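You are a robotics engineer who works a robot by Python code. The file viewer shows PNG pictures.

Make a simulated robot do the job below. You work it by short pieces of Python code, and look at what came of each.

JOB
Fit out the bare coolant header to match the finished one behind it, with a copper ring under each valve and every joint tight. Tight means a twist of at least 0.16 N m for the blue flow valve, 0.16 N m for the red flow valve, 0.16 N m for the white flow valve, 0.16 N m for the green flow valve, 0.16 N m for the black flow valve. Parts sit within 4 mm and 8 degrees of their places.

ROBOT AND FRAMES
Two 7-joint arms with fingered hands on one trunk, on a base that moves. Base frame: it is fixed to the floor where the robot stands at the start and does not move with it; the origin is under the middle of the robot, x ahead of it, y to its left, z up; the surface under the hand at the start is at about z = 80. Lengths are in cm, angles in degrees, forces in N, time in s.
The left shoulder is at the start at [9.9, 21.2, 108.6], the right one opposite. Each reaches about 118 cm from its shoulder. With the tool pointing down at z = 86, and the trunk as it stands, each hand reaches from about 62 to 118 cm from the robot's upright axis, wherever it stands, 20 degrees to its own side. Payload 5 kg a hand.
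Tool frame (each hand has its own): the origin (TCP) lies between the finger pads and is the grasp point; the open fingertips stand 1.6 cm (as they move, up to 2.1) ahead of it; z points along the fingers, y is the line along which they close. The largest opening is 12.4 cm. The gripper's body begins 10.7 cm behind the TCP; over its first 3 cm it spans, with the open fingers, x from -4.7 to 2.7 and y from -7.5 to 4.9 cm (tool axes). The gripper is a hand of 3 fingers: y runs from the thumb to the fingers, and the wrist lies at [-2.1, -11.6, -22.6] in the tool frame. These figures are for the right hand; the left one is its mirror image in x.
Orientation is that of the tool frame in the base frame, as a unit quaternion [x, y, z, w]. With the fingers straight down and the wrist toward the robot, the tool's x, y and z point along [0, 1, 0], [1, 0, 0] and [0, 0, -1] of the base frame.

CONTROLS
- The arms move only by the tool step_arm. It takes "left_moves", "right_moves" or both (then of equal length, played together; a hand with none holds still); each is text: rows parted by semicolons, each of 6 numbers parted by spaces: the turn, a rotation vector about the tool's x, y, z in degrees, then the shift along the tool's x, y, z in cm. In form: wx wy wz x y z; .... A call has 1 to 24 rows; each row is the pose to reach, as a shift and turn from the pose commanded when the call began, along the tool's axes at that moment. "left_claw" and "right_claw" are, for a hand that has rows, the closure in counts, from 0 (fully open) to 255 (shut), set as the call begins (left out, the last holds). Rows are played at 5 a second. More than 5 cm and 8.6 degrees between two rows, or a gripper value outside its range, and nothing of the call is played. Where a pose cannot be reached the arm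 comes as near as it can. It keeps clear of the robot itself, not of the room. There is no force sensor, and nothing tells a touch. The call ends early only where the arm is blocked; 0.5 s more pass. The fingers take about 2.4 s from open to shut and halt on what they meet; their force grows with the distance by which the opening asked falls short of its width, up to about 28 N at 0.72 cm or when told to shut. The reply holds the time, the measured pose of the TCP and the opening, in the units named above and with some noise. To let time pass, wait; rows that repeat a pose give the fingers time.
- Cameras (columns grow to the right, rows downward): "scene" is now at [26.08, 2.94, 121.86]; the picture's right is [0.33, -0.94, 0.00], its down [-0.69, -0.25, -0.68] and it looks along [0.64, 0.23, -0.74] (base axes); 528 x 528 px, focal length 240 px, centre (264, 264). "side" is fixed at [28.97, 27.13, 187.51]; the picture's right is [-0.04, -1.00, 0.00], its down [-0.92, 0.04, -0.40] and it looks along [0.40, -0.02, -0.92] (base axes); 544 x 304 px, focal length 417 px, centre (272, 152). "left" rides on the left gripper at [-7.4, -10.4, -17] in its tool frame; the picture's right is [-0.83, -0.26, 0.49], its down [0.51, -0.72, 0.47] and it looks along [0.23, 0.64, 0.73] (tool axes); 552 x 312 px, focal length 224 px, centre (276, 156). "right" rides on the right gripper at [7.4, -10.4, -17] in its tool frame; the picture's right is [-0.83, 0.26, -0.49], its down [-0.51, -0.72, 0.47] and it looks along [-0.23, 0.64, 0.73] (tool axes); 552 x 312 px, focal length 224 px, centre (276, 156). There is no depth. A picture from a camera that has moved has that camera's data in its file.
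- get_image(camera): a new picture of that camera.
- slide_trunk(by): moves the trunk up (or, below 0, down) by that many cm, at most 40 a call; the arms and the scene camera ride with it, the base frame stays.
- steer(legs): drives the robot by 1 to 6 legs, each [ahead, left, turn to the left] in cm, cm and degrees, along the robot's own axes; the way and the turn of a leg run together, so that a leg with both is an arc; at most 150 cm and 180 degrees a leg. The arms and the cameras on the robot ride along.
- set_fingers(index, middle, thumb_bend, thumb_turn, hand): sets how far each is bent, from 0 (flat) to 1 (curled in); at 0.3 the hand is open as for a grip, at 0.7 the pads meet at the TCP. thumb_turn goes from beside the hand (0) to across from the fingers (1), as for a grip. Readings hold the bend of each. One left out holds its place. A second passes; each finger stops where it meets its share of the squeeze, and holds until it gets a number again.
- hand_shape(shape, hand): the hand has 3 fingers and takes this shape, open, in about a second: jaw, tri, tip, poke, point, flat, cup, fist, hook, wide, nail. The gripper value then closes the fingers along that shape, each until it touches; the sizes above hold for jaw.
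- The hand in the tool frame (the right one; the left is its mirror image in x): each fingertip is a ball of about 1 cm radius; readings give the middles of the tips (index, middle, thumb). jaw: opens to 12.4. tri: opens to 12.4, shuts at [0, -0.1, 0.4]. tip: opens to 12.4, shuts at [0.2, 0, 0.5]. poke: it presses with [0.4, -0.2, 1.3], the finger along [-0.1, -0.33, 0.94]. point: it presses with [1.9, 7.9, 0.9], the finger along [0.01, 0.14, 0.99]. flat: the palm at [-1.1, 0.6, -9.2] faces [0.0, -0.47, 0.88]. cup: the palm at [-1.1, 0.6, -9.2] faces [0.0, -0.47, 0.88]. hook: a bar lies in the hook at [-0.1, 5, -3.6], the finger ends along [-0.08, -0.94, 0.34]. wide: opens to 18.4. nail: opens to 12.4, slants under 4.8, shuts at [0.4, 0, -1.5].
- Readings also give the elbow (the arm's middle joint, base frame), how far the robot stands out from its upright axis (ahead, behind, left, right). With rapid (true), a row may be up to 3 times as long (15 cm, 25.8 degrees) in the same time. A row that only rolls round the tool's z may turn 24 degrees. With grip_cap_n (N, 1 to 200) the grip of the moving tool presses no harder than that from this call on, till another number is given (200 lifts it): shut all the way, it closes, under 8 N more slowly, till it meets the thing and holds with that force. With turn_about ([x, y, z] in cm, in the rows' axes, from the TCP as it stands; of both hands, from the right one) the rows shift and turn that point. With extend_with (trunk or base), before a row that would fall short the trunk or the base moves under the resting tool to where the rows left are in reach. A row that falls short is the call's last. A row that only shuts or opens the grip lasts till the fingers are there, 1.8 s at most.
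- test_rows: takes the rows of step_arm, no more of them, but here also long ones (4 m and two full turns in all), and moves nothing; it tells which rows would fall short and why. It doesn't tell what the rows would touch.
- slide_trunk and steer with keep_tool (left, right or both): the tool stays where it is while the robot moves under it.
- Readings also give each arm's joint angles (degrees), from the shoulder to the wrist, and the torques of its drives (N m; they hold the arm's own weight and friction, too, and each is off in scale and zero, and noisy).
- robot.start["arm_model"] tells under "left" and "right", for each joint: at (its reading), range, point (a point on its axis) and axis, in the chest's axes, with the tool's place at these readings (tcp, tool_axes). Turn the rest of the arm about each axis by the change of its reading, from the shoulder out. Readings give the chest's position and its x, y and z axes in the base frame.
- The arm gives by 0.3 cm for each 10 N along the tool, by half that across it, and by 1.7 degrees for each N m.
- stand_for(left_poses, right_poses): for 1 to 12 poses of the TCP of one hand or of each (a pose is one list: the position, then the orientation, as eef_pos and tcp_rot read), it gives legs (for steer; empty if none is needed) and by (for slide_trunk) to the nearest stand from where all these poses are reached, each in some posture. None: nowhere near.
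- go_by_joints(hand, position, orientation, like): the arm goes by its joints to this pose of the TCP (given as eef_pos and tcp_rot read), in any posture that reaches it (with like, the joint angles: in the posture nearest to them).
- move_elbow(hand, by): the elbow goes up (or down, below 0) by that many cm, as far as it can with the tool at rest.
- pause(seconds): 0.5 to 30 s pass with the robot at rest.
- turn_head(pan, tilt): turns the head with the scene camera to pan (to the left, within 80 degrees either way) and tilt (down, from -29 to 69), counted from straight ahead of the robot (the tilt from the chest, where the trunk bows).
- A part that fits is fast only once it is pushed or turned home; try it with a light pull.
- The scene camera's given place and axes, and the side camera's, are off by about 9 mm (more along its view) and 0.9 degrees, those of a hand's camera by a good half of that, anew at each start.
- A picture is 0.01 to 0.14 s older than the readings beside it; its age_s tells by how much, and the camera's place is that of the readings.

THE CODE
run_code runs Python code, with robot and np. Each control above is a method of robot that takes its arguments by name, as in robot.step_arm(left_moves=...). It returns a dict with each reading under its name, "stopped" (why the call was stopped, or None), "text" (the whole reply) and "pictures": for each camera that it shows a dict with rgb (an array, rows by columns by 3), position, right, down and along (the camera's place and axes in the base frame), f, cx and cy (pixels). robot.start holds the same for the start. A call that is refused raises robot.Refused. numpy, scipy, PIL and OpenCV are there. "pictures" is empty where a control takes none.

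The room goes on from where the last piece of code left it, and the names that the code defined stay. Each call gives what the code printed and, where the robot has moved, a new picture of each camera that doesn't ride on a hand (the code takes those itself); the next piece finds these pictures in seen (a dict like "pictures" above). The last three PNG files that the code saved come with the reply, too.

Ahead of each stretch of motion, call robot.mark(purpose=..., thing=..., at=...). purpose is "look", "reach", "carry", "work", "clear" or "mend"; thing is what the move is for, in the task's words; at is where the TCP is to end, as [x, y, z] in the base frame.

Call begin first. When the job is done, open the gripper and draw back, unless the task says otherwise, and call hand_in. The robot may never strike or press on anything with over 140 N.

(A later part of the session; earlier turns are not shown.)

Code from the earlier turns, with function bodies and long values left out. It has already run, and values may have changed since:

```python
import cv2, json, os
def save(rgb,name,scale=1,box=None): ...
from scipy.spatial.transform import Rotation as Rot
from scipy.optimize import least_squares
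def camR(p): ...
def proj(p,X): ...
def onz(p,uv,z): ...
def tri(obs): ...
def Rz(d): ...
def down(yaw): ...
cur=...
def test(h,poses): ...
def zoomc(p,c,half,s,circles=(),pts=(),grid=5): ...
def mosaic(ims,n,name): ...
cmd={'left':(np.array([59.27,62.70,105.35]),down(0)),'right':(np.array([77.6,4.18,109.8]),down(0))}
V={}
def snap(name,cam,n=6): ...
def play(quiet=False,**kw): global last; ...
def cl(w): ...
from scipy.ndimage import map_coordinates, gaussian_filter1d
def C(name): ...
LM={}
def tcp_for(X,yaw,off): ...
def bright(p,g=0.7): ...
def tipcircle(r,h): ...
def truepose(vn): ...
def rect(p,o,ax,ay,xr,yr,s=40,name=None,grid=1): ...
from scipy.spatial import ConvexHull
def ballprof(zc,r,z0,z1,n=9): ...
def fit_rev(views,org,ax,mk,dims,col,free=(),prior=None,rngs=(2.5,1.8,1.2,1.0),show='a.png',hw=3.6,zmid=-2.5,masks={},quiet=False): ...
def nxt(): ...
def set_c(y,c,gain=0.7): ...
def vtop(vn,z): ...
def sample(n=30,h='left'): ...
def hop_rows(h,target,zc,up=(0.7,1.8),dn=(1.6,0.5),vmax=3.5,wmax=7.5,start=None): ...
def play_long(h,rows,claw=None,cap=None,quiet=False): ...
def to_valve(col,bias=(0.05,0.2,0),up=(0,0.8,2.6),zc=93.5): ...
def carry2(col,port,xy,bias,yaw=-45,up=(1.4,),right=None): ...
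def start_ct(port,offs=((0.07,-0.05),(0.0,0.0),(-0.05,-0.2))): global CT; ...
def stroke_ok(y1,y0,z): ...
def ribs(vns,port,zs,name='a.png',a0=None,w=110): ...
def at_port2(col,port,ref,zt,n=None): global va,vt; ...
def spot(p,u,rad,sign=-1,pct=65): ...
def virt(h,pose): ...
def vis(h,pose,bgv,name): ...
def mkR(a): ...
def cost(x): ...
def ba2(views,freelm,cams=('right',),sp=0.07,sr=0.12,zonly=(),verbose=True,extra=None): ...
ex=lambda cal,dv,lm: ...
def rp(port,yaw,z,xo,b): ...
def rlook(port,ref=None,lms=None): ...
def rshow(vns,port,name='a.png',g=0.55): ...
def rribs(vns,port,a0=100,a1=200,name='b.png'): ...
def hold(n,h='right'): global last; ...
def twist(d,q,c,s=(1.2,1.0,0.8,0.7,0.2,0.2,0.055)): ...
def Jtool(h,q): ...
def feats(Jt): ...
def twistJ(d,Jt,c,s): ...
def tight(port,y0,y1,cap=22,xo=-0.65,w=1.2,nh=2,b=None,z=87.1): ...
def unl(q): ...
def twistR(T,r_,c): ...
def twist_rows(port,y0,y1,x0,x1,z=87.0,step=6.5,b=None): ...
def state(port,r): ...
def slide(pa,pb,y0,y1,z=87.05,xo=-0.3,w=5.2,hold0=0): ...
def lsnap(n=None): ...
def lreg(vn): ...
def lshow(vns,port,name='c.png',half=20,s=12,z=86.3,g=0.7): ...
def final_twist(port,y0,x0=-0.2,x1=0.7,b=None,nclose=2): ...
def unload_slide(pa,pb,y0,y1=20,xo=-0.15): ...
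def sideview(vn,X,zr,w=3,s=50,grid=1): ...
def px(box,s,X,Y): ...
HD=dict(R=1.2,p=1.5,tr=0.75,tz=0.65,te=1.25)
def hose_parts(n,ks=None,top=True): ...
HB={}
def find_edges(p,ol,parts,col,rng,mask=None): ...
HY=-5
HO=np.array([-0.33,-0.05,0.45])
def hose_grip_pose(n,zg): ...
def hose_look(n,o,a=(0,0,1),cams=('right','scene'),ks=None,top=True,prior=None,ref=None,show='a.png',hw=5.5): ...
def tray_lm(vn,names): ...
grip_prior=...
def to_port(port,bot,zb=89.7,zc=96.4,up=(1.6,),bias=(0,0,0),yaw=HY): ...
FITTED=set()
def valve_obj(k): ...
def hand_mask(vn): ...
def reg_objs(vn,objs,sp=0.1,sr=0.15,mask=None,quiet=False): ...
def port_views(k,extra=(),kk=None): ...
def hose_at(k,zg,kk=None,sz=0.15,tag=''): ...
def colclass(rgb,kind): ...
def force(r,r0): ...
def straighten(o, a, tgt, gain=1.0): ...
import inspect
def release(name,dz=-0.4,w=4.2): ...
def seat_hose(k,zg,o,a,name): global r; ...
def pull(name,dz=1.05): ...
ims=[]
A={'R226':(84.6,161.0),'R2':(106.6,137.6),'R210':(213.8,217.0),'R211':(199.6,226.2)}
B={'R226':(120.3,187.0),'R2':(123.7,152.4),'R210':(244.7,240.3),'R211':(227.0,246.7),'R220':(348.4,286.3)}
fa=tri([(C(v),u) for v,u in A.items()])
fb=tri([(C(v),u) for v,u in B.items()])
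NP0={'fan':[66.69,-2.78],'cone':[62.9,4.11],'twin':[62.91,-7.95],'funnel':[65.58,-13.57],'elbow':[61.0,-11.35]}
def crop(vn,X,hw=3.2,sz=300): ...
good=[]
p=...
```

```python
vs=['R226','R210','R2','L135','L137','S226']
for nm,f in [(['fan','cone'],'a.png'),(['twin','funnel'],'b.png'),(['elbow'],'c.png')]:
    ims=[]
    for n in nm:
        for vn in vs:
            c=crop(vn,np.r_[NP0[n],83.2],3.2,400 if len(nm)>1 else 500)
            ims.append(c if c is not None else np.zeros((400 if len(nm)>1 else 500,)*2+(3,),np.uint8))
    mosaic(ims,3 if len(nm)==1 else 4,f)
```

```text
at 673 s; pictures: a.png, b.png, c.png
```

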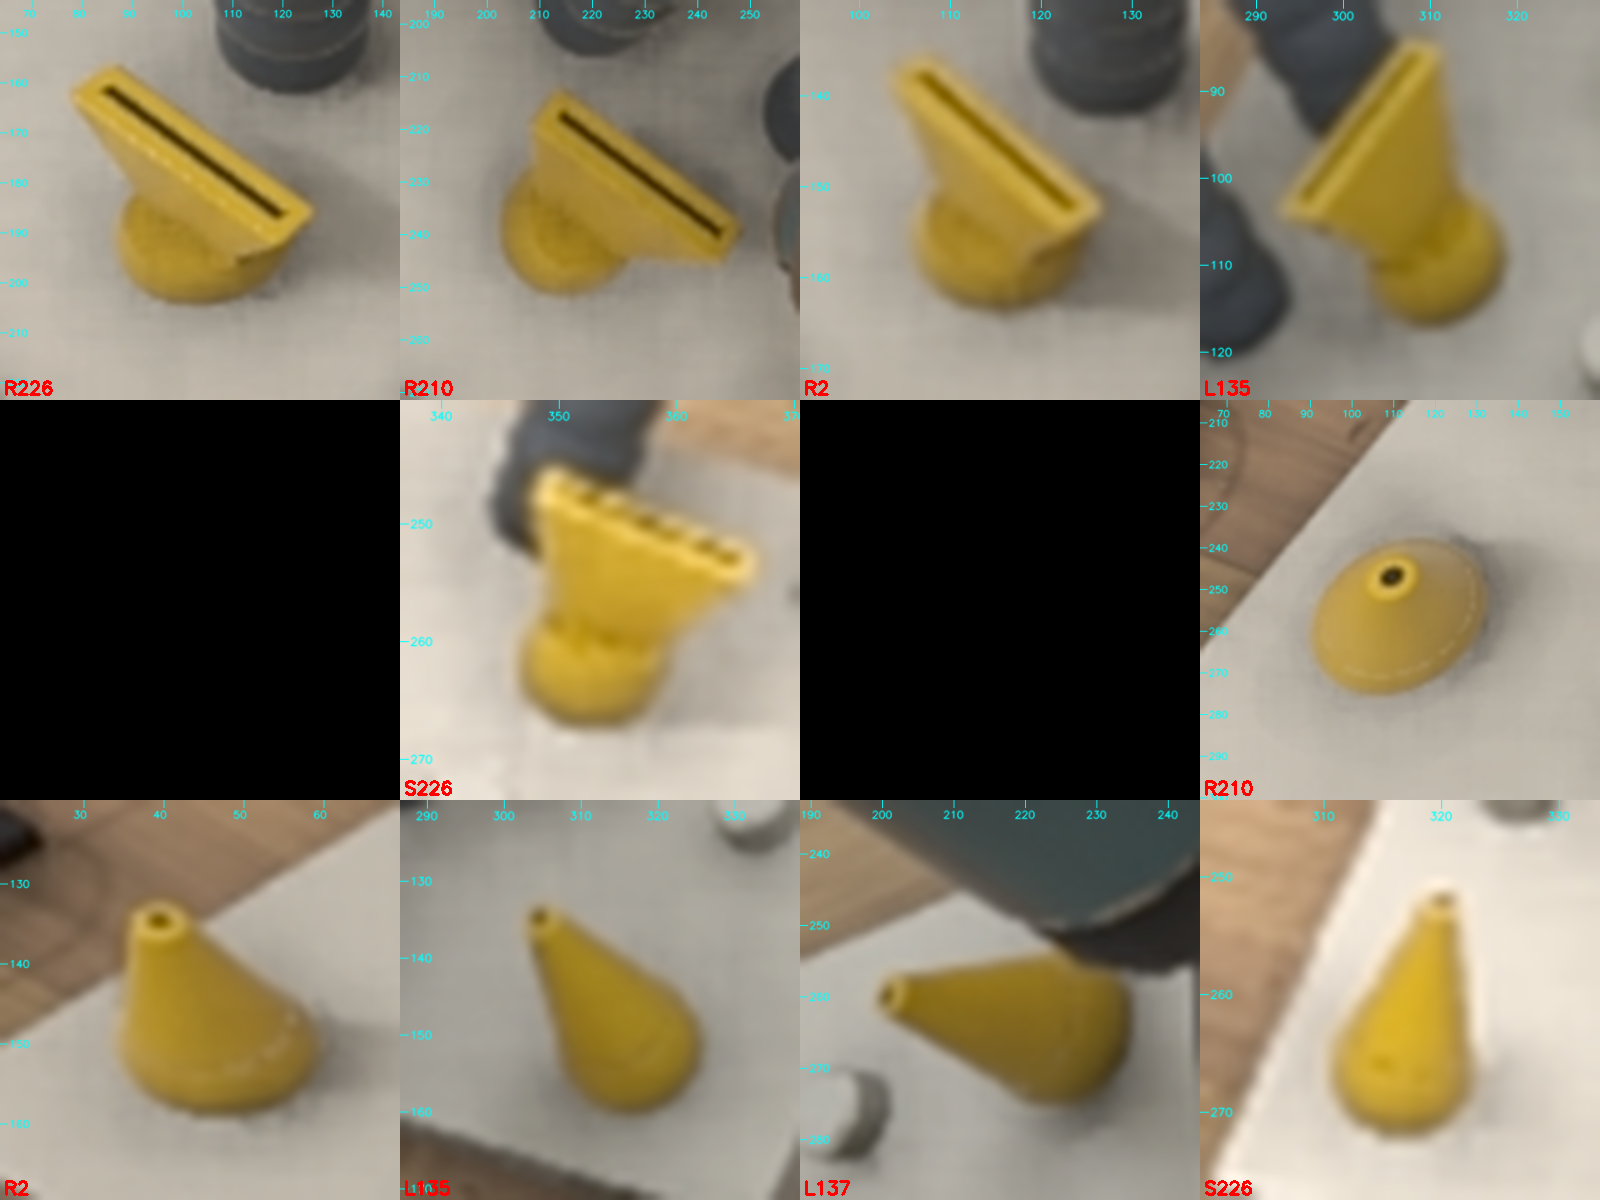

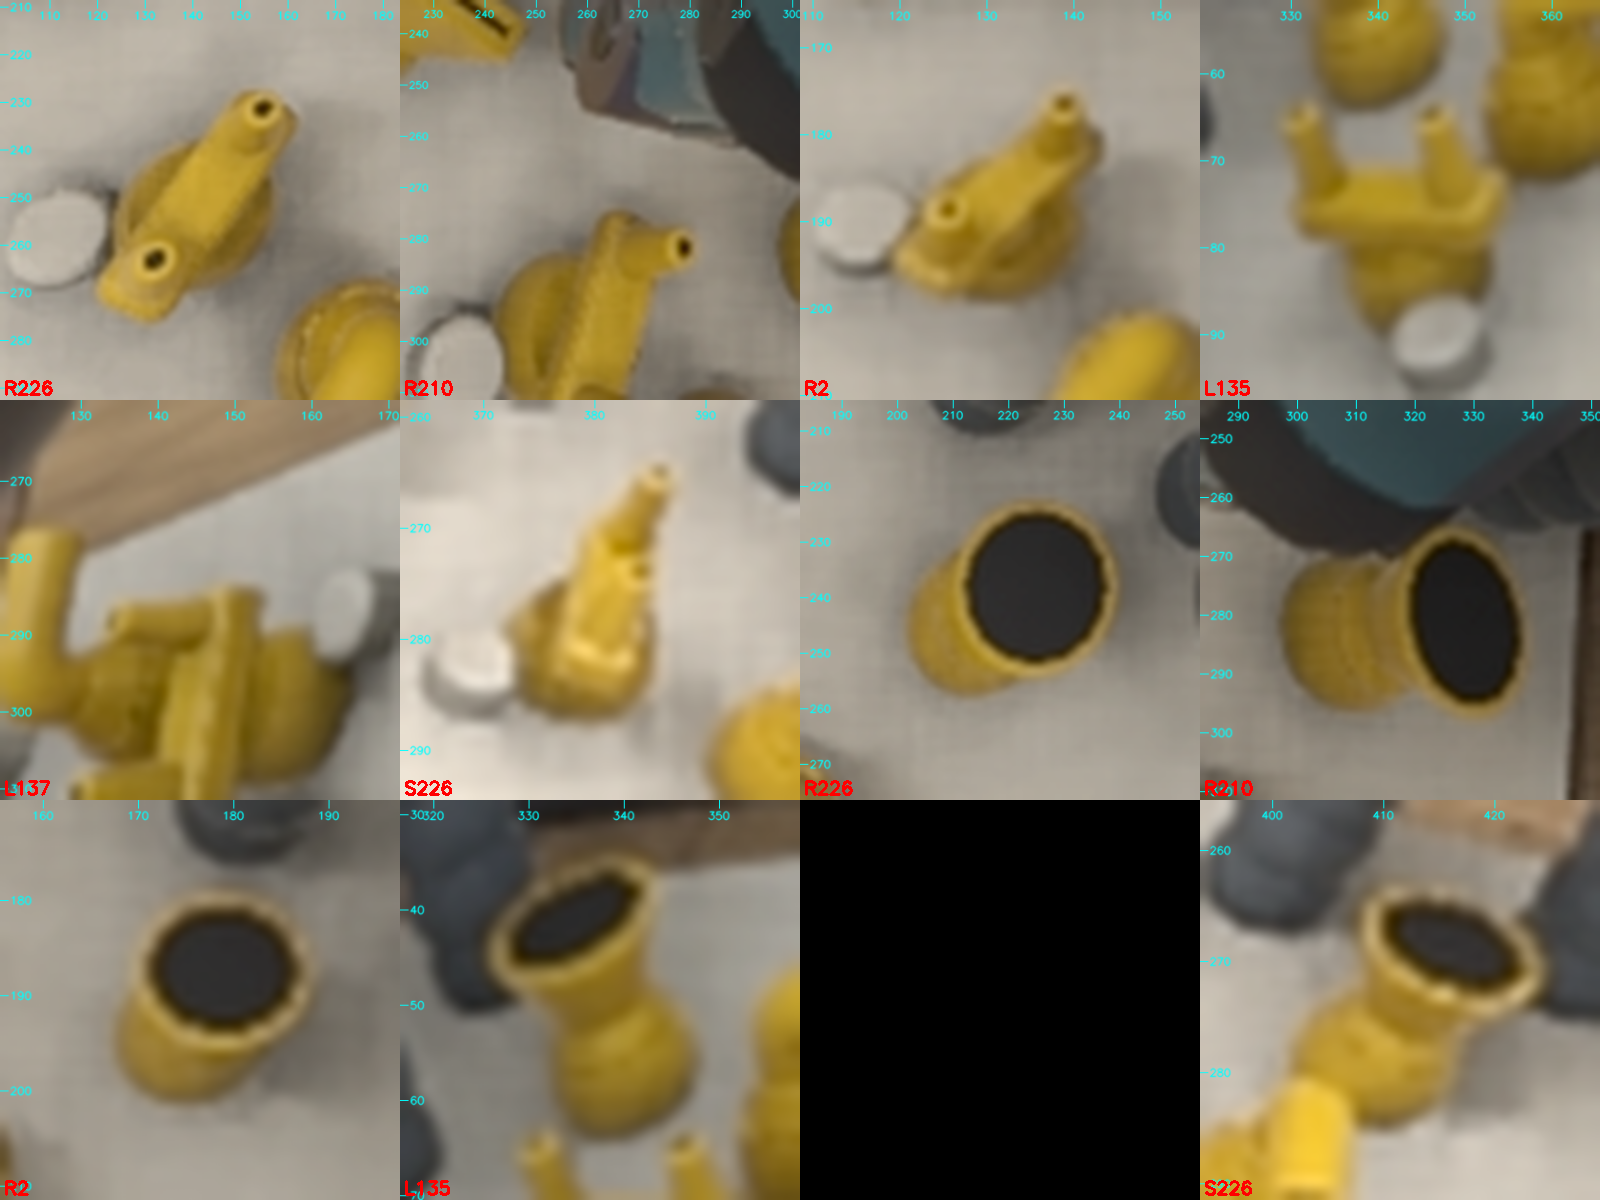

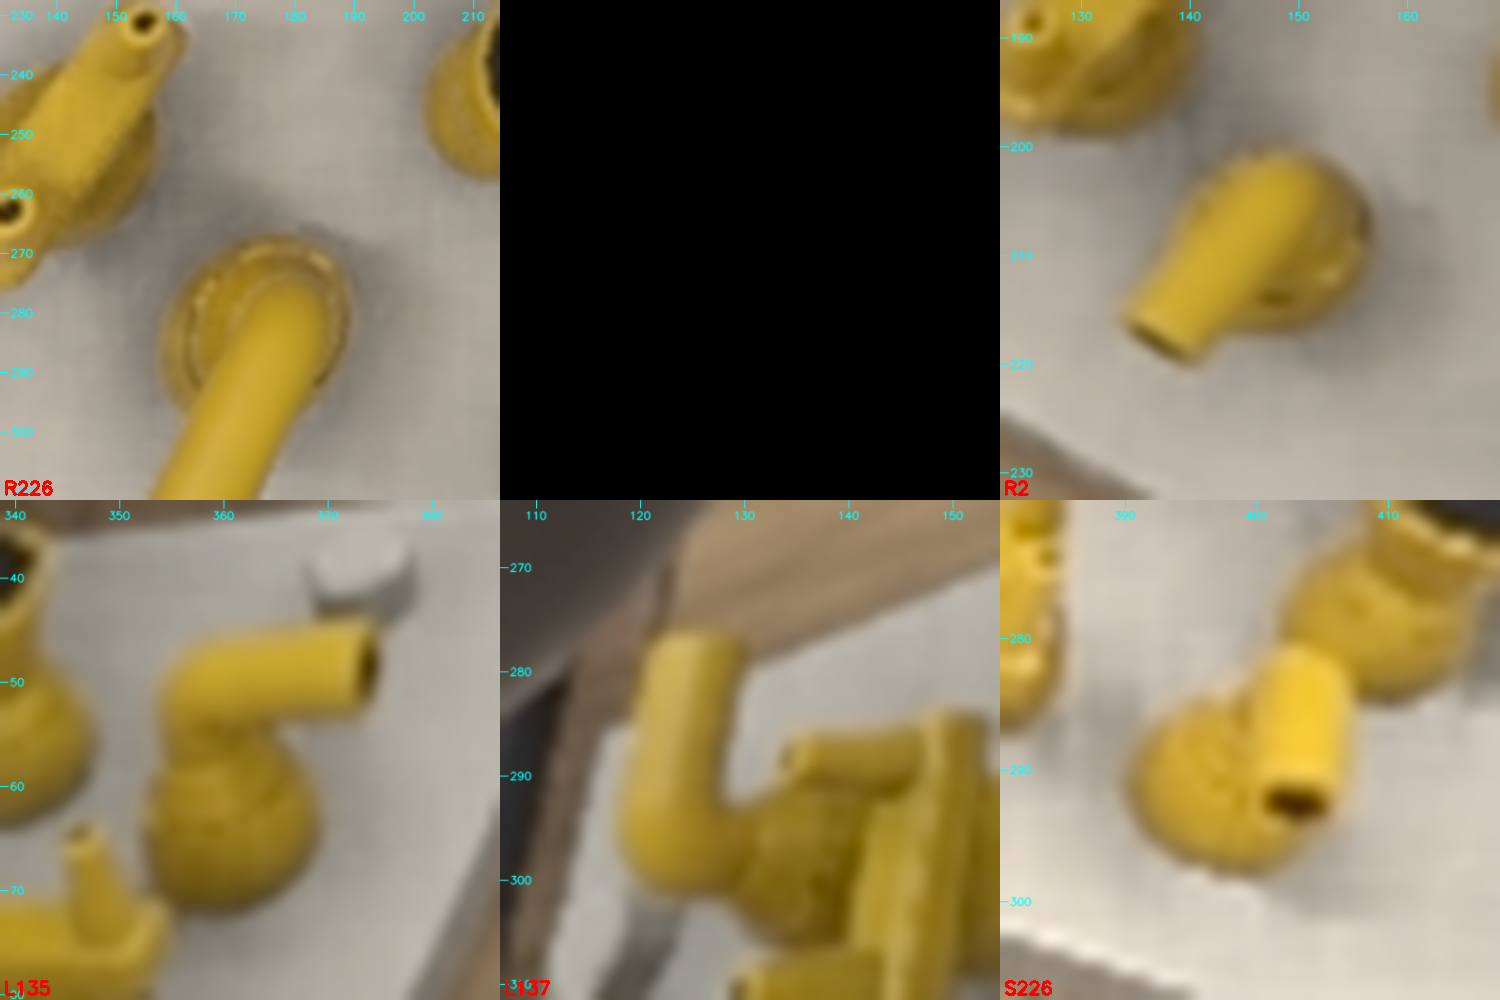

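```python
TT=np.linspace(0,2*np.pi,32,endpoint=False)
def revv(prof,c=(0,0)): return np.array([[c[0]+r*np.cos(t),c[1]+r*np.sin(t),z] for z,r in prof for t in TT])
def boxv(a,b,z0,z1): return np.array([[x,y,z] for x in(-a,a) for y in(-b,b) for z in(z0,z1)])
def bulb(d): return revv(ballprof(d['bz'],d['br'],0,1.5,7)+[(d['nz'],d['nr'])])
def m_fan(d): return [bulb(d),np.vstack([boxv(d['w'],d['t'],d['h']-0.25,d['h']),boxv(d['w0'],d['t0'],d['nz'],d['nz'])[::2]])]
def m_cone(d): return [np.vstack([revv(ballprof(d['bz'],d['br'],0,1.4,7)),revv([(d['h'],d['tr'])])])]
def m_funnel(d): return [bulb(d),revv([(d['nz'],d['nr']),(d['h']-0.15,d['tr']),(d['h'],d['tr'])])]
def m_twin(d): return [bulb(d),boxv(d['w'],d['t'],d['z0'],d['z1'])]+[revv([(d['z1'],d['r0']),(d['h'],d['r1'])],(s*d['px'],0)) for s in(-1,1)]
def m_elbow(d):
    r=d['r'];sp=revv(ballprof(d['z'],r,d['z']-r*0.98,d['z']+r*0.98,9));sp[:,0]+=d['k']
    end=np.array([[d['L'],r*np.cos(t),d['z']+d['dz']+r*np.sin(t)] for t in TT])
    return [bulb(d),np.vstack([revv([(1.6,r),(d['z']-0.4,r)]),sp]),np.vstack([sp,end])]
BD=dict(bz=0.75,br=1.2,nz=1.95,nr=0.72)
NM={'fan':m_fan,'cone':m_cone,'funnel':m_funnel,'twin':m_twin,'elbow':m_elbow}
ND={'fan':dict(BD,w=1.78,t=0.36,h=4.1,w0=0.85,t0=0.45),'cone':dict(BD,h=4.8,tr=0.35),'funnel':dict(BD,h=3.75,tr=1.35),
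    'twin':dict(BD,w=1.7,t=0.5,z0=2.1,z1=2.8,r0=0.42,r1=0.3,h=4.15,px=1.19),'elbow':dict(BD,r=0.6,z=3.2,k=0.1,L=2.2,dz=0.0)}
def outl(p,o,R,parts,step=1.2):
    H=[]
    for P in parts:
        u=proj(p,o+P@R.T);hv=ConvexHull(u).vertices;H.append((u[hv],hv))
    out=[]
    for k,(u,hv) in enumerate(H):
        nx=np.roll(np.arange(len(u)),-1);seg=np.linalg.norm(u[nx]-u,axis=1)+1e-9;cum=np.r_[0,np.cumsum(seg)]
        for s in np.arange(0,cum[-1],step):
            i=np.searchsorted(cum,s,'right')-1;f=(s-cum[i])/seg[i];q=u[i]*(1-f)+u[nx[i]]*f;tg=(u[nx[i]]-u[i])/seg[i]
            if any(k2!=k and cv2.pointPolygonTest(u2.astype(np.float32),(float(q[0]),float(q[1])),True)>-0.6 for k2,(u2,_) in enumerate(H)): continue
            out.append((k,hv[i],hv[nx[i]],f,q,np.array([tg[1],-tg[0]])))
    return out
def yel(v): 
    S=v.sum(-1)+1;return ((v[...,0]+v[...,1])/2-v[...,2])/S
def yedges(p,ol,rng,mask=None):
    im=p['rgb'].astype(np.float32);ss=np.arange(-rng-3,rng+3.01,0.1);res=[]
    if not ol: return res
    Q=np.array([o[4] for o in ol])[:,None]+ss[None,:,None]*np.array([o[5] for o in ol])[:,None]
    v=np.stack([map_coordinates(im[...,c],[Q[...,1],Q[...,0]],order=3,mode='nearest',prefilter=False) for c in range(3)],-1)
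    ch=(v[...,0]+v[...,1])/2-v[...,2];g=-gaussian_filter1d(ch,3,axis=1,order=1,mode='nearest')*10;y=yel(v);H,W=im.shape[:2]
    for o,gg,yy in zip(ol,g,y):
        if mask is not None and mask(o[4]): continue
        if not(3<o[4][0]<W-4 and 3<o[4][1]<H-4): continue
        best=None
        for j in range(30,len(ss)-30):
            if gg[j]>=gg[j-1] and gg[j]>gg[j+1] and gg[j]>8 and yy[j-20]>0.21 and yy[j+25]<0.17:
                sc=gg[j]*np.exp(-0.5*(ss[j]/rng)**2)
                if best is None or sc>best[0]: best=(sc,ss[j],gg[j])
        if best: res.append((o,o[4]+o[5]*best[1],min(1,best[2]/20)))
    return res
def yawof(R): return np.degrees(np.arctan2(R[1,0],R[0,0]))
def fit_noz(n,views,o,R,free=(),prior=None,rngs=(2.5,1.8,1.2,1.0),show='a.png',masks={},hw=3.4,quiet=False,sz=400):
    o=np.array(o,float);dims=dict(ND[n]);d0=dict(dims);mk=NM[n];cams=[C(v) for v in views]
    for rng in rngs:
        parts=mk(dims);E=[yedges(p,outl(p,o,R,parts),rng*(1 if p['cam'] in('left','right') else 0.7),masks.get(v)) for p,v in zip(cams,views)]
        def un(x):
            dd=dict(dims);dd.update({k:x[6+i] for i,k in enumerate(free)});return o+x[:3],Rot.from_rotvec(x[3:6]).as_matrix()@R,dd
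        def f(x):
            o2,R2,dd=un(x);pp=mk(dd) if free else parts;res=[]
            for p,e in zip(cams,E):
                if not e: continue
                Lc=np.array([pp[q[0][0]][q[0][1]]*(1-q[0][3])+pp[q[0][0]][q[0][2]]*q[0][3] for q in e]);u=np.atleast_2d(proj(p,o2+Lc@R2.T))
                z=((u-np.array([q[1] for q in e]))*np.array([q[0][5] for q in e])).sum(1)*np.array([q[2] for q in e])/(0.4 if p['cam'] in('left','right') else 0.55)
                res.append(np.sign(z)*np.sqrt(np.log1p(z*z)))
            res.append([(dd[k]-d0[k])/0.15 for k in free]);res.append(x[:3]/1.0);res.append(x[3:6]/0.3)
            if prior: res.append(np.atleast_1d(prior(o2,R2)))
            return np.concatenate(res)
        so=least_squares(f,np.r_[np.zeros(6),[dims[k] for k in free]]);o,R,dims=un(so.x)
    sd=np.sqrt(np.diag(np.linalg.inv(so.jac.T@so.jac)))
    if not quiet: print(n,'org',o,'axis',np.round(R[:,2],3).tolist(),'tilt %.1f yaw %.1f'%(np.degrees(np.arccos(R[2,2])),yawof(R)),'n',[len(e) for e in E],'sd',sd[:3],np.degrees(sd[3:6]),'rms %.2f'%np.sqrt(np.mean(so.fun**2)),{k:round(float(dims[k]),2) for k in free})
    ims=[];parts=mk(dims)
    for p,e in zip(cams,E):
        X=o+R[:,2]*1.8;half=min(150,int(hw*p['f']/abs((X-p['position'])@camR(p)[:,2]))+2)
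        im=zoomc(bright(p),proj(p,X),half,int(540/(2*half))+1,[(q[1][0],q[1][1],0.12) for q in e],[q[4] for q in outl(p,o,R,parts,0.7)],grid=10);ims.append(cv2.resize(im,(sz,sz),interpolation=cv2.INTER_AREA))
    if show: mosaic(ims,min(4,len(ims)),show)
    fit_noz.ims=ims
    return o,R,dims
ontray=lambda o,R:np.r_[(o[2]-81.07)/0.04,R[:2,2]/0.01]
NP={};ims=[]
for n,xy,yaw,vs,fr in [('fan',(66.69,-2.78),75,['R226','R210','R2','L135'],('w','t','h','w0','t0','br','bz')),('cone',(62.9,4.11),0,['R210','R2','L135','R211'],('h','tr','br','bz')),('funnel',(65.58,-13.57),0,['R226','R210','R2','L135'],('h','tr','br','nr','nz')),('twin',(62.91,-7.95),-7,['R226','R210','R2','L135'],('w','t','z0','z1','r0','r1','h','px','br')),('elbow',(61.5,-11.35),175,['R226','L137','R2','L135'],('r','z','k','L','dz','br'))]:
    o,R,d=fit_noz(n,vs,np.r_[xy,81.07],Rz(yaw),free=fr,prior=ontray,show=None,rngs=(3,2.5,1.8,1.2,1.0));NP[n]=(o,R);ND[n]=d;ims+=fit_noz.ims
mosaic(ims[:12],4,'a.png');mosaic(ims[12:],4,'b.png')
```

```text
fan org [66.63 -2.75 81.07] axis [0.013, -0.01, 1.0] tilt 0.9 yaw 75.0 n [122, 109, 65, 66] sd [0.01 0.01 0.03] [0.15 0.2  0.19] rms 0.52 {'w': 1.8, 't': 0.32, 'h': 4.16, 'w0': 0.82, 't0': 0.4, 'br': 1.19, 'bz': 0.75}
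cone org [62.88  4.11 81.08] axis [-0.008, 0.011, 1.0] tilt 0.8 yaw 1.8 n [70, 64, 62, 57] sd [0.01 0.01 0.03] [0.27 0.3  2.06] rms 0.61 {'h': 4.79, 'tr': 0.19, 'br': 1.22, 'bz': 0.94}
funnel org [ 65.52 -13.55  81.08] axis [0.014, -0.013, 1.0] tilt 1.1 yaw -2.1 n [93, 87, 24, 40] sd [0.01 0.01 0.02] [0.3  0.25 2.71] rms 0.51 {'h': 3.75, 'tr': 1.36, 'br': 1.18, 'nr': 0.64, 'nz': 2.17}
twin org [62.87 -7.91 81.07] axis [0.007, -0.009, 1.0] tilt 0.7 yaw -8.1 n [109, 70, 52, 62] sd [0.01 0.01 0.02] [0.25 0.26 0.26] rms 0.59 {'w': 1.72, 't': 0.57, 'z0': 2.06, 'z1': 2.42, 'r0': 0.28, 'r1': 0.29, 'h': 4.04, 'px': 1.21, 'br': 1.19}
elbow org [ 61.53 -11.37  81.18] axis [0.004, -0.004, 1.0] tilt 0.3 yaw 175.1 n [82, 47, 43, 62] sd [0.01 0.01 0.03] [0.47 0.49 0.83] rms 0.73 {'r': 0.54, 'z': 3.19, 'k': 0.11, 'L': 2.17, 'dz': 0.11, 'br': 1.2}
at 673 s; pictures: a.png, b.png
```

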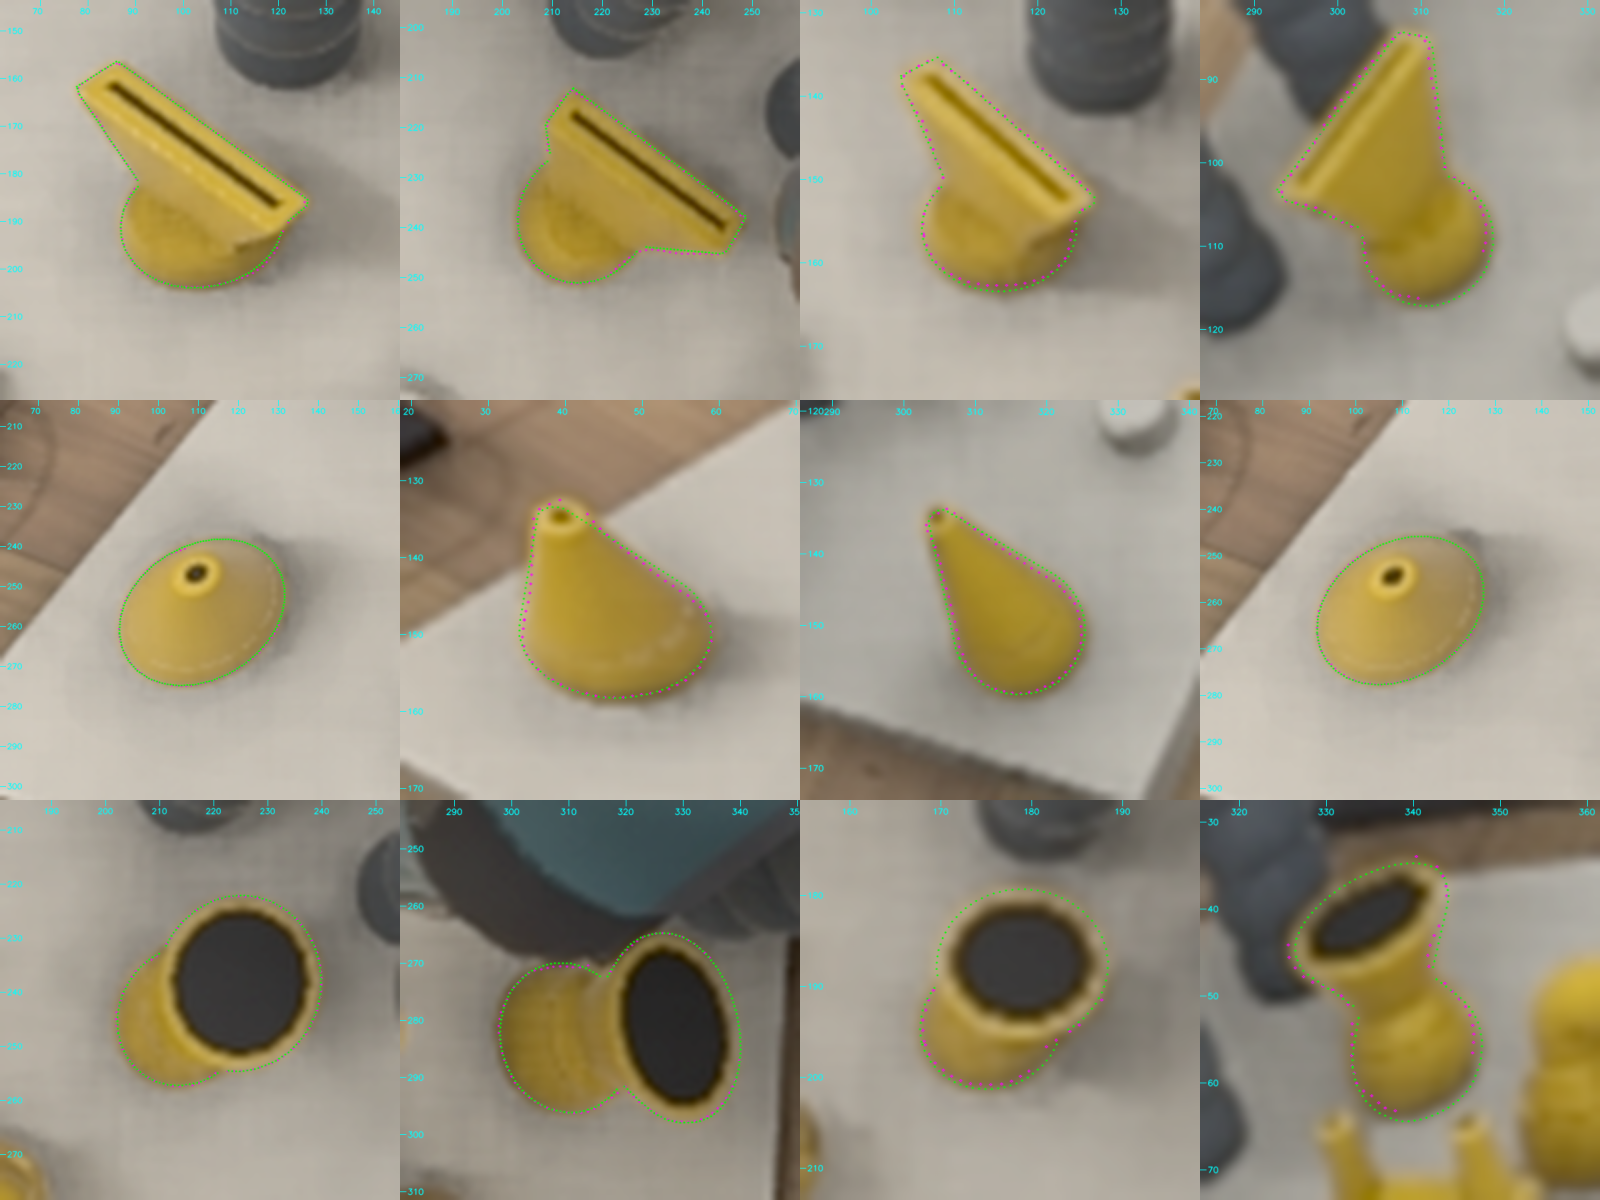

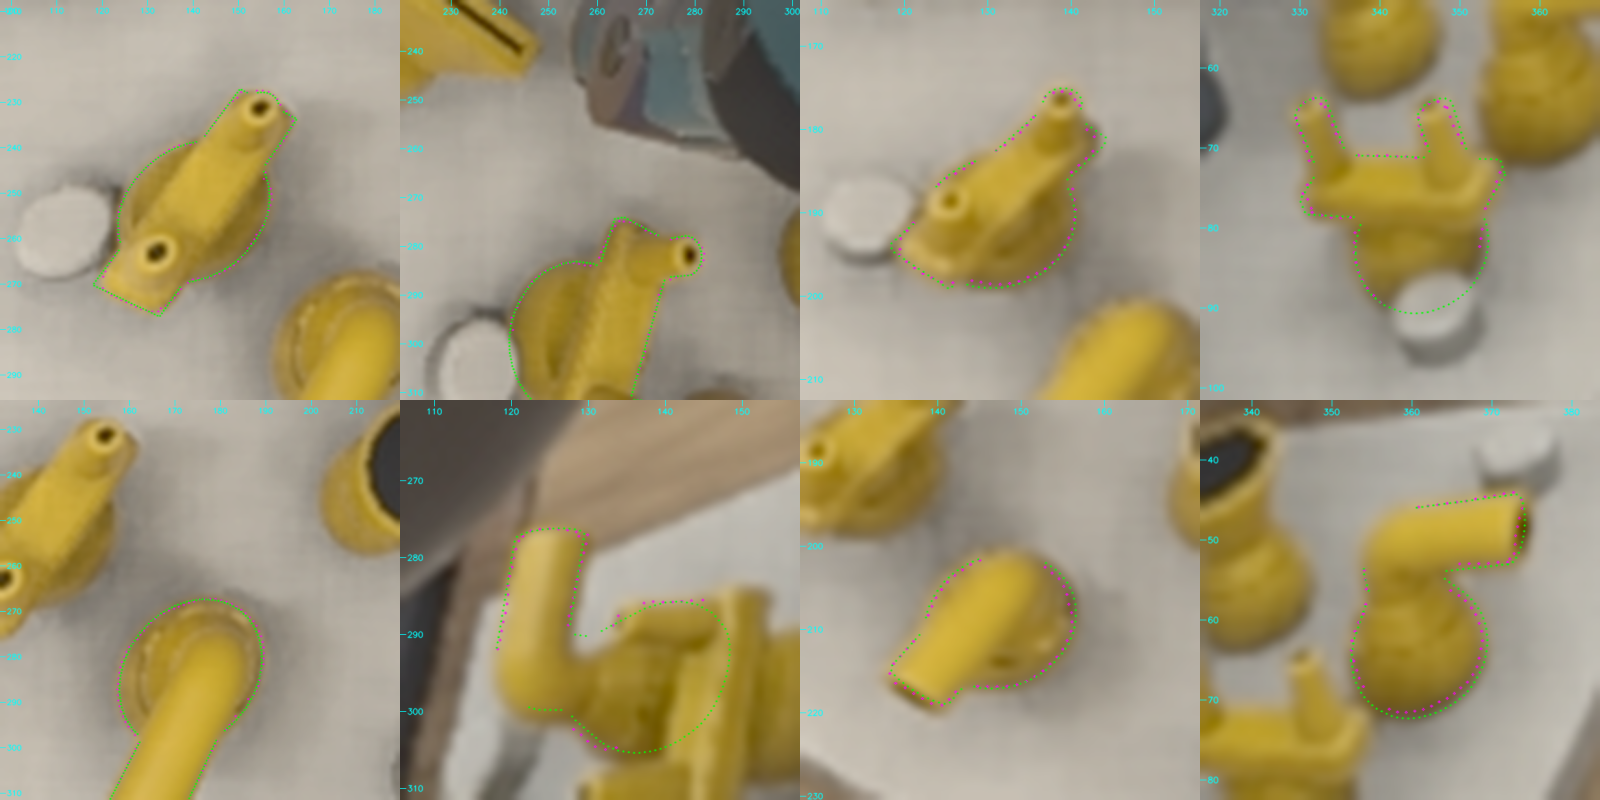

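```python
ND['cone'].update(tr=0.3,bz=0.8,br=1.21)
def m_elbow(d):
    r=d['r'];sp=revv(ballprof(d['z'],r,d['z']-r*0.98,d['z']+r*0.98,9));sp[:,0]+=d['k']
    end=np.array([[d['L'],r*np.cos(t),d['z']+d['dz']+r*np.sin(t)] for t in TT])
    return [bulb(d),revv([(1.6,r),(d['z']-0.35,r)]),np.vstack([sp,end])]
NM['elbow']=m_elbow;ND['elbow']['k']=0.02
print(robot.start['arm_model']['right'])
cur['right']=cmd['right']
for nm,P in [('twin',[62.9,-7.9,84]),('elbow',[61.5,-11.4,83.5]),('p3top',[63.2,26.7,100.5]),('p4top',[62.65,20.3,96.5])]:
    for yaw in(-98,-80,-65,45,60,82):
        tx=test('right',[(np.array([66,10,102.]),down(-5)),(np.array(P)+[0,0,6],down(yaw)),(np.array(P,float),down(yaw))])
        print(nm,yaw,tx.split('\n')[0][:330])
```

```text
{'at': [118.35, 15.26, -49.35, 99.13, 46.75, -115.17, 57.64], 'range': [[-66.0, 170.0], [-23.0, 147.0], [-147.0, 147.0], [2.0, 144.0], [-164.0, 164.0], [-115.0, 115.0], [-172.0, 172.0]], 'point': [[2.0, -12.8, 0.0], [2.0, -21.17, 0.0], [14.18, -24.95, 6.58], [42.14, -31.14, 24.32], [41.3, -20.85, 34.62], [33.3, 2.11, 52.24], [38.56, 2.11, 50.65]], 'axis': [[0.0, -1.0, 0.0], [0.4749, 0.0, -0.88], [0.849, -0.2632, 0.4582], [-0.5113, -0.6284, 0.5863], [-0.2666, 0.7645, 0.5869], [0.2447, -0.5353, 0.8084], [0.9571, 0.0, -0.2897]], 'slides': [False, False, False, False, False, False, False], 'tcp': [55.95, 4.24, 40.87], 'tool_axes': [[0.0, 1.0, 0.0001], [0.8074, -0.0001, 0.59], [0.59, 0.0, -0.8074]]}
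twin -98 every row is in reach
twin -80 every row is in reach
twin -65 every row is in reach
twin 45 every row is in reach
twin 60 every row is in reach
twin 82 every row is in reach
elbow -98 every row is in reach
elbow -80 every row is in reach
elbow -65 every row is in reach
elbow 45 every row is in reach
elbow 60 every row is in reach
elbow 82 every row is in reach
p3top -98 right hand would fall short: row 2 (row 2: the arm would meet the robot's body; short by 0.5 cm and 3.0 degrees; another posture of the arm reaches the last pose; with extend_with the robot looks for a place from which the rows are in reach)
p3top -80 every row is in reach
p3top -65 every row is in reach
p3top 45 every row is in reach
p3top 60 every row is in reach
p3top 82 every row is in reach
p4top -98 every row is in reach
p4top -80 every row is in reach
p4top -65 every row is in reach
p4top 45 every row is in reach
p4top 60 every row is in reach
p4top 82 every row is in reach
at 673 s; pictures: scene, side
```

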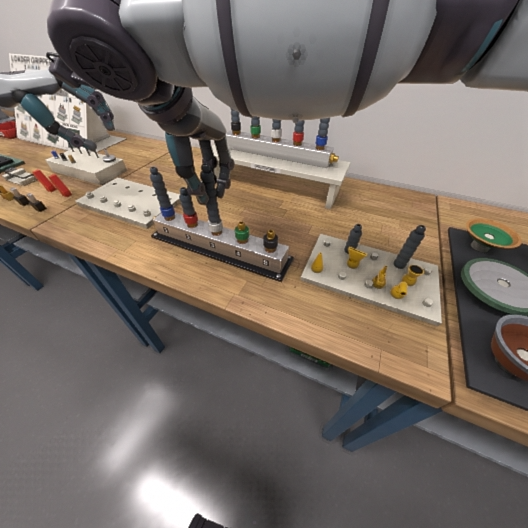

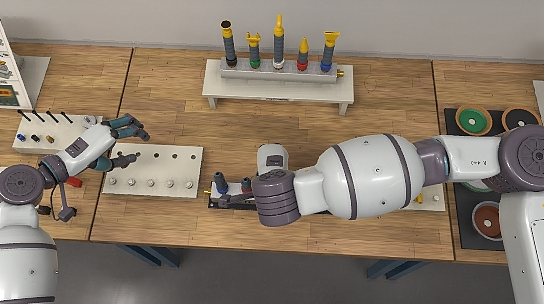

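```python
HUv=np.array([0.087,0.996,0]);HNv=np.array([0.996,-0.087,0])
r=release('7-link hose')
g=tcp_for(np.r_[(HB[4][:2]+LM['h4'][:2])/2,81.05+4.5],-40,HO);print(g[0])
p,R=cmd['right'];pre=[(p+[0,0,1.0],R),(p+[0,0,2.6]-1.4*HUv,R),(p+[0,0,3.2]-4.6*HUv,R)]
rows=pre+hop_rows('right',g,96.5,up=(),dn=(5.0,2.4,0.7),vmax=4.0,start=pre[-1])
cur['right']=cmd['right'];tx=test('right',rows);print(len(rows),tx);assert tx.startswith('every')
print(np.array([np.r_[q[0],yawof(q[1])-90] for q in rows]))
robot.mark(purpose='reach',thing='4-link hose',at=np.round(g[0],1).tolist())
r=play(right=rows,right_claw=cl(4.0))
k=nxt();vn='R%d'%k;snap(vn,'right',12);snap('S%d'%k,'scene',12);snap('L%d'%k,'left',12)
tray_lm(vn,['cone','twa','twb'])
save(bright(C(vn))['rgb'],'b.png',2)
o,a,_=fit_rev([vn],HB[4],[0,0,1.],hose_parts(4),HD,'hose',prior=lambda o,a:np.r_[(o[2]-81.05)/0.05,a[:2]/0.01],hw=7,zmid=3,masks={vn:hand_mask(vn)})
pm,Rm=truepose(vn);print('hose in tool',Rm.T@(o+a*4.5-pm),o-HB[4])
```

```text
t 674.1 right pos [63.07 27.05 94.62] yaw 85.2 err [-0.09 -0.04  0.19] [-0.17 -0.    0.22] w 3.04 bend [0.61, 0.6, 0.6, 1.0] stop None
    tips [[0.95, 2.57, 0.32], [-1.63, 2.63, 0.52], [-0.12, -2.54, 0.29]] q [142.1, 0.6, -89.6, 102.1, 69.3, -97.5, 104.4] tau [36.55, 4.84, 16.73, -1.16, -0.92, -0.07, 0.05]
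[71.02 -1.55 86.  ]
15 every row is in reach
right fingertips at the last pose, as now bent (base frame): [[73.7, -2.6, 85.6], [72.1, -4.5, 85.5], [68.7, 0.2, 85.7]]
[[ 63.16  27.09  95.43  -5.  ]
 [ 63.03  25.7   97.03  -5.  ]
 [ 62.76  22.51  97.63  -5.  ]
 [ 63.47  20.43  98.06  -7.77]
 [ 64.65  17.01  97.83 -12.04]
 [ 65.82  13.58  97.58 -16.31]
 [ 67.    10.15  97.34 -20.58]
 [ 68.18   6.73  97.09 -24.85]
 [ 69.35   3.3   96.85 -29.12]
 [ 70.5   -0.03  96.21 -33.38]
 [ 70.98  -1.43  92.99 -37.65]
 [ 71.02  -1.55  91.   -40.  ]
 [ 71.02  -1.55  88.4  -40.  ]
 [ 71.02  -1.55  86.7  -40.  ]
 [ 71.02  -1.55  86.   -40.  ]]
t 677.7 right pos [71.06 -1.62 86.04] yaw 50.2 err [ 0.04 -0.07  0.04] [ 0.3  -0.11  0.21] w 4.15 bend [0.58, 0.57, 0.57, 1.0] stop None
    tips [[0.93, 2.92, 0.42], [-1.49, 3.07, 0.53], [0.02, -3.03, 0.32]] q [142.6, 25.7, -104.2, 113.7, 69.9, -99.6, 125.9] tau [37.02, 1.31, 15.96, -0.13, -0.9, -0.34, 0.31]
R231 {'twa': [-2.3, -1.38], 'twb': [1.34, -1.76]} [-0.12  0.   -0.   -0.01 -0.06 -0.09] {'twa': [1.9, -0.0], 'twb': [-1.7, 0.2]}
fit org [70.83 -1.51 81.05] axis [-0.003, -0.002, 1.0] tilt 0.2 n [29] sd [0.02 0.03 0.05] [0.4  0.55] rms 0.26 {}
hose in tool [-0.05 -0.11  0.41] [ 0.06  0.24 -0.02]
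at 678 s; pictures: scene, side, b.png, a.png
```

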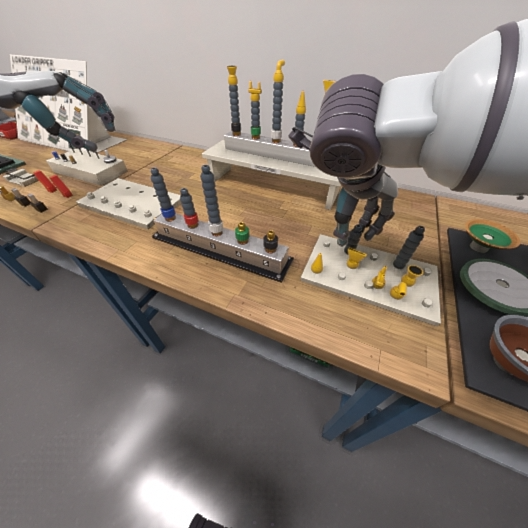

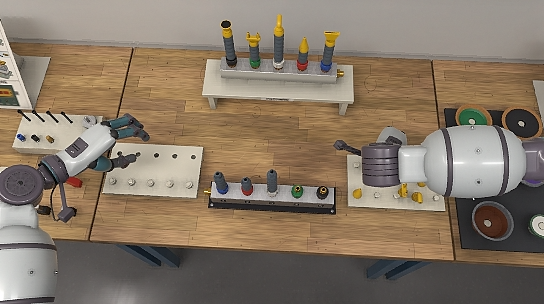

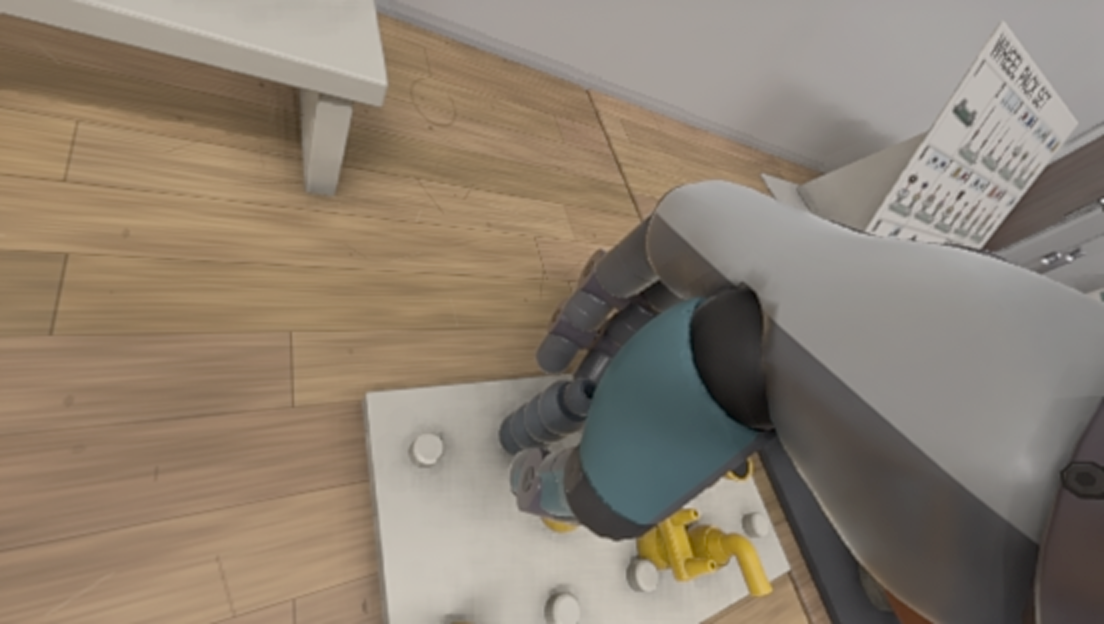

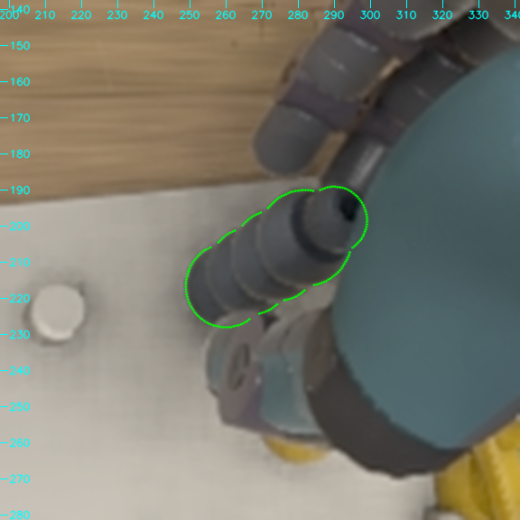

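```python
src=inspect.getsource(fit_noz).replace('yawof(R)','hdg(R)')
def hdg(R): return np.degrees(np.arctan2(R[1,0],R[0,0]))
def yawof(R): return np.degrees(np.arctan2(R[1,1],R[0,1]))
exec(src)
p,R=cmd['right'];p1=p+R@np.array([0.22,-0.08,0])
r=play(right=[(p1,R)]*4,right_claw=cl(0.8),grip_cap_n=8)
print(tipcircle(r,'right'))
k=nxt();vn='R%d'%k;snap(vn,'right',12)
o,a,_=fit_rev([vn],o,a,hose_parts(4),HD,'hose',prior=grip_prior(vn,4.5),hw=7,zmid=3,masks={vn:hand_mask(vn)})
pm,Rm=truepose(vn);bot=Rm.T@(o-pm);axt=Rm.T@a;print(bot,axt)
```

```text
t 678.9 right pos [70.82 -1.34 85.91] yaw -39.8 err [-0.28 -0.01 -0.09] [ 0.3  -0.11  0.21] w 1.77 bend [0.65, 0.65, 0.64, 1.0] stop None
    tips [[0.88, 1.76, 0.52], [-1.59, 1.73, 0.47], [0.13, -1.86, 0.26]] q [142.6, 25.5, -104.1, 113.7, 69.9, -99.7, 126.0] tau [37.15, -0.5, 17.24, 0.0, -0.76, -0.42, 0.13]
(array([-0.34,  0.12]), np.float64(2.0379305507332997))
fit org [70.95 -1.6  81.11] axis [0.005, -0.022, 1.0] tilt 1.3 n [28] sd [0.03 0.05 0.09] [0.59 1.01] rms 0.35 {}
[-0.17  0.04  5.  ] [-0.01  0.02 -1.  ]
at 679 s; pictures: scene, side, a.png
```

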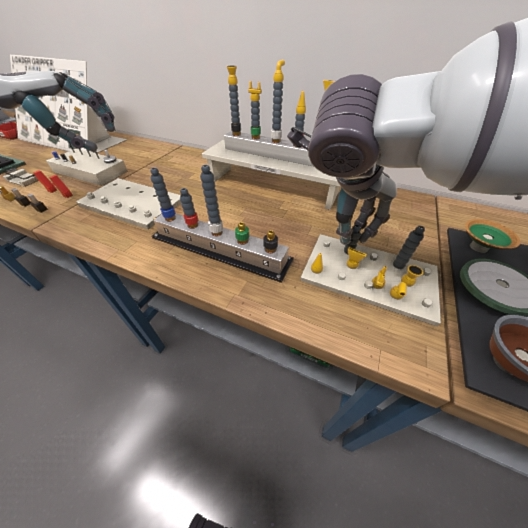

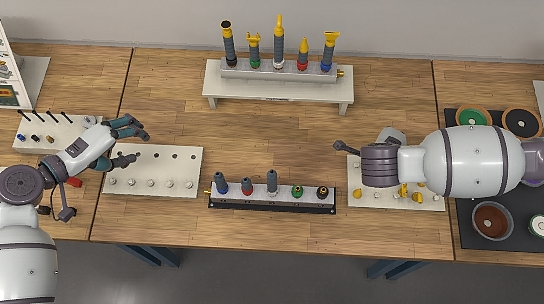

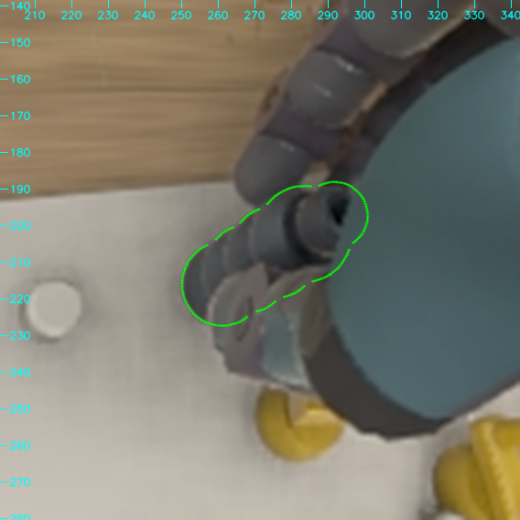

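```python
bot=np.array([-0.25,0.0,5.05]);axt=np.array([0,0,-1.])
g=tcp_for(np.r_[LM['p4'][:2],89.7],HY,bot)
robot.mark(purpose='carry',thing='4-link hose to the green flow valve',at=np.round(g[0]-[0,0,1.9],1).tolist())
r=to_port('p4',bot,zb=89.7,zc=96.4,up=(0.2,1.6,4.2))
r0=r
print(tipcircle(r,'right'))
o,a,bot,axt=hose_at(4,4.5)
```

```text
t 682.1 right pos [62.45 20.49 94.91] yaw -5.1 err [-0.22 -0.07  0.16] [ 0.25  0.07 -0.11] w 1.35 bend [0.65, 0.66, 0.65, 1.0] stop None
    tips [[0.9, 1.75, 0.47], [-1.53, 1.62, 0.47], [0.13, -1.86, 0.26]] q [148.0, 8.2, -94.6, 110.7, 73.3, -92.2, 107.4] tau [34.19, 5.88, 17.3, -2.35, -0.83, 0.04, 0.06]
(array([-0.23,  0.1 ]), np.float64(1.9967923620125203))
R233 reg 167 [-0.1  -0.23 -0.03 -0.13  0.02 -0.09  0.34] rms 0.53
S233 reg 151 [-0.02 -0.02 -0.   -0.01  0.02  0.   -0.06] rms 0.45
L233 reg 230 [ 0.08 -0.11  0.01  0.16 -0.04  0.05  0.08] rms 0.61
fit org [62.48 20.18 89.7 ] axis [0.037, -0.001, 0.999] tilt 2.1 n [28, 41, 32] sd [0.02 0.02 0.02] [0.48 0.43] rms 0.68 {}
 bottom-port [-0.17 -0.14] z 89.70 to go 2.00 in tool [-0.24 -0.13  5.09] true-cmd [-0.03 -0.17  0.04]
at 682 s; pictures: scene, side, a.png
```

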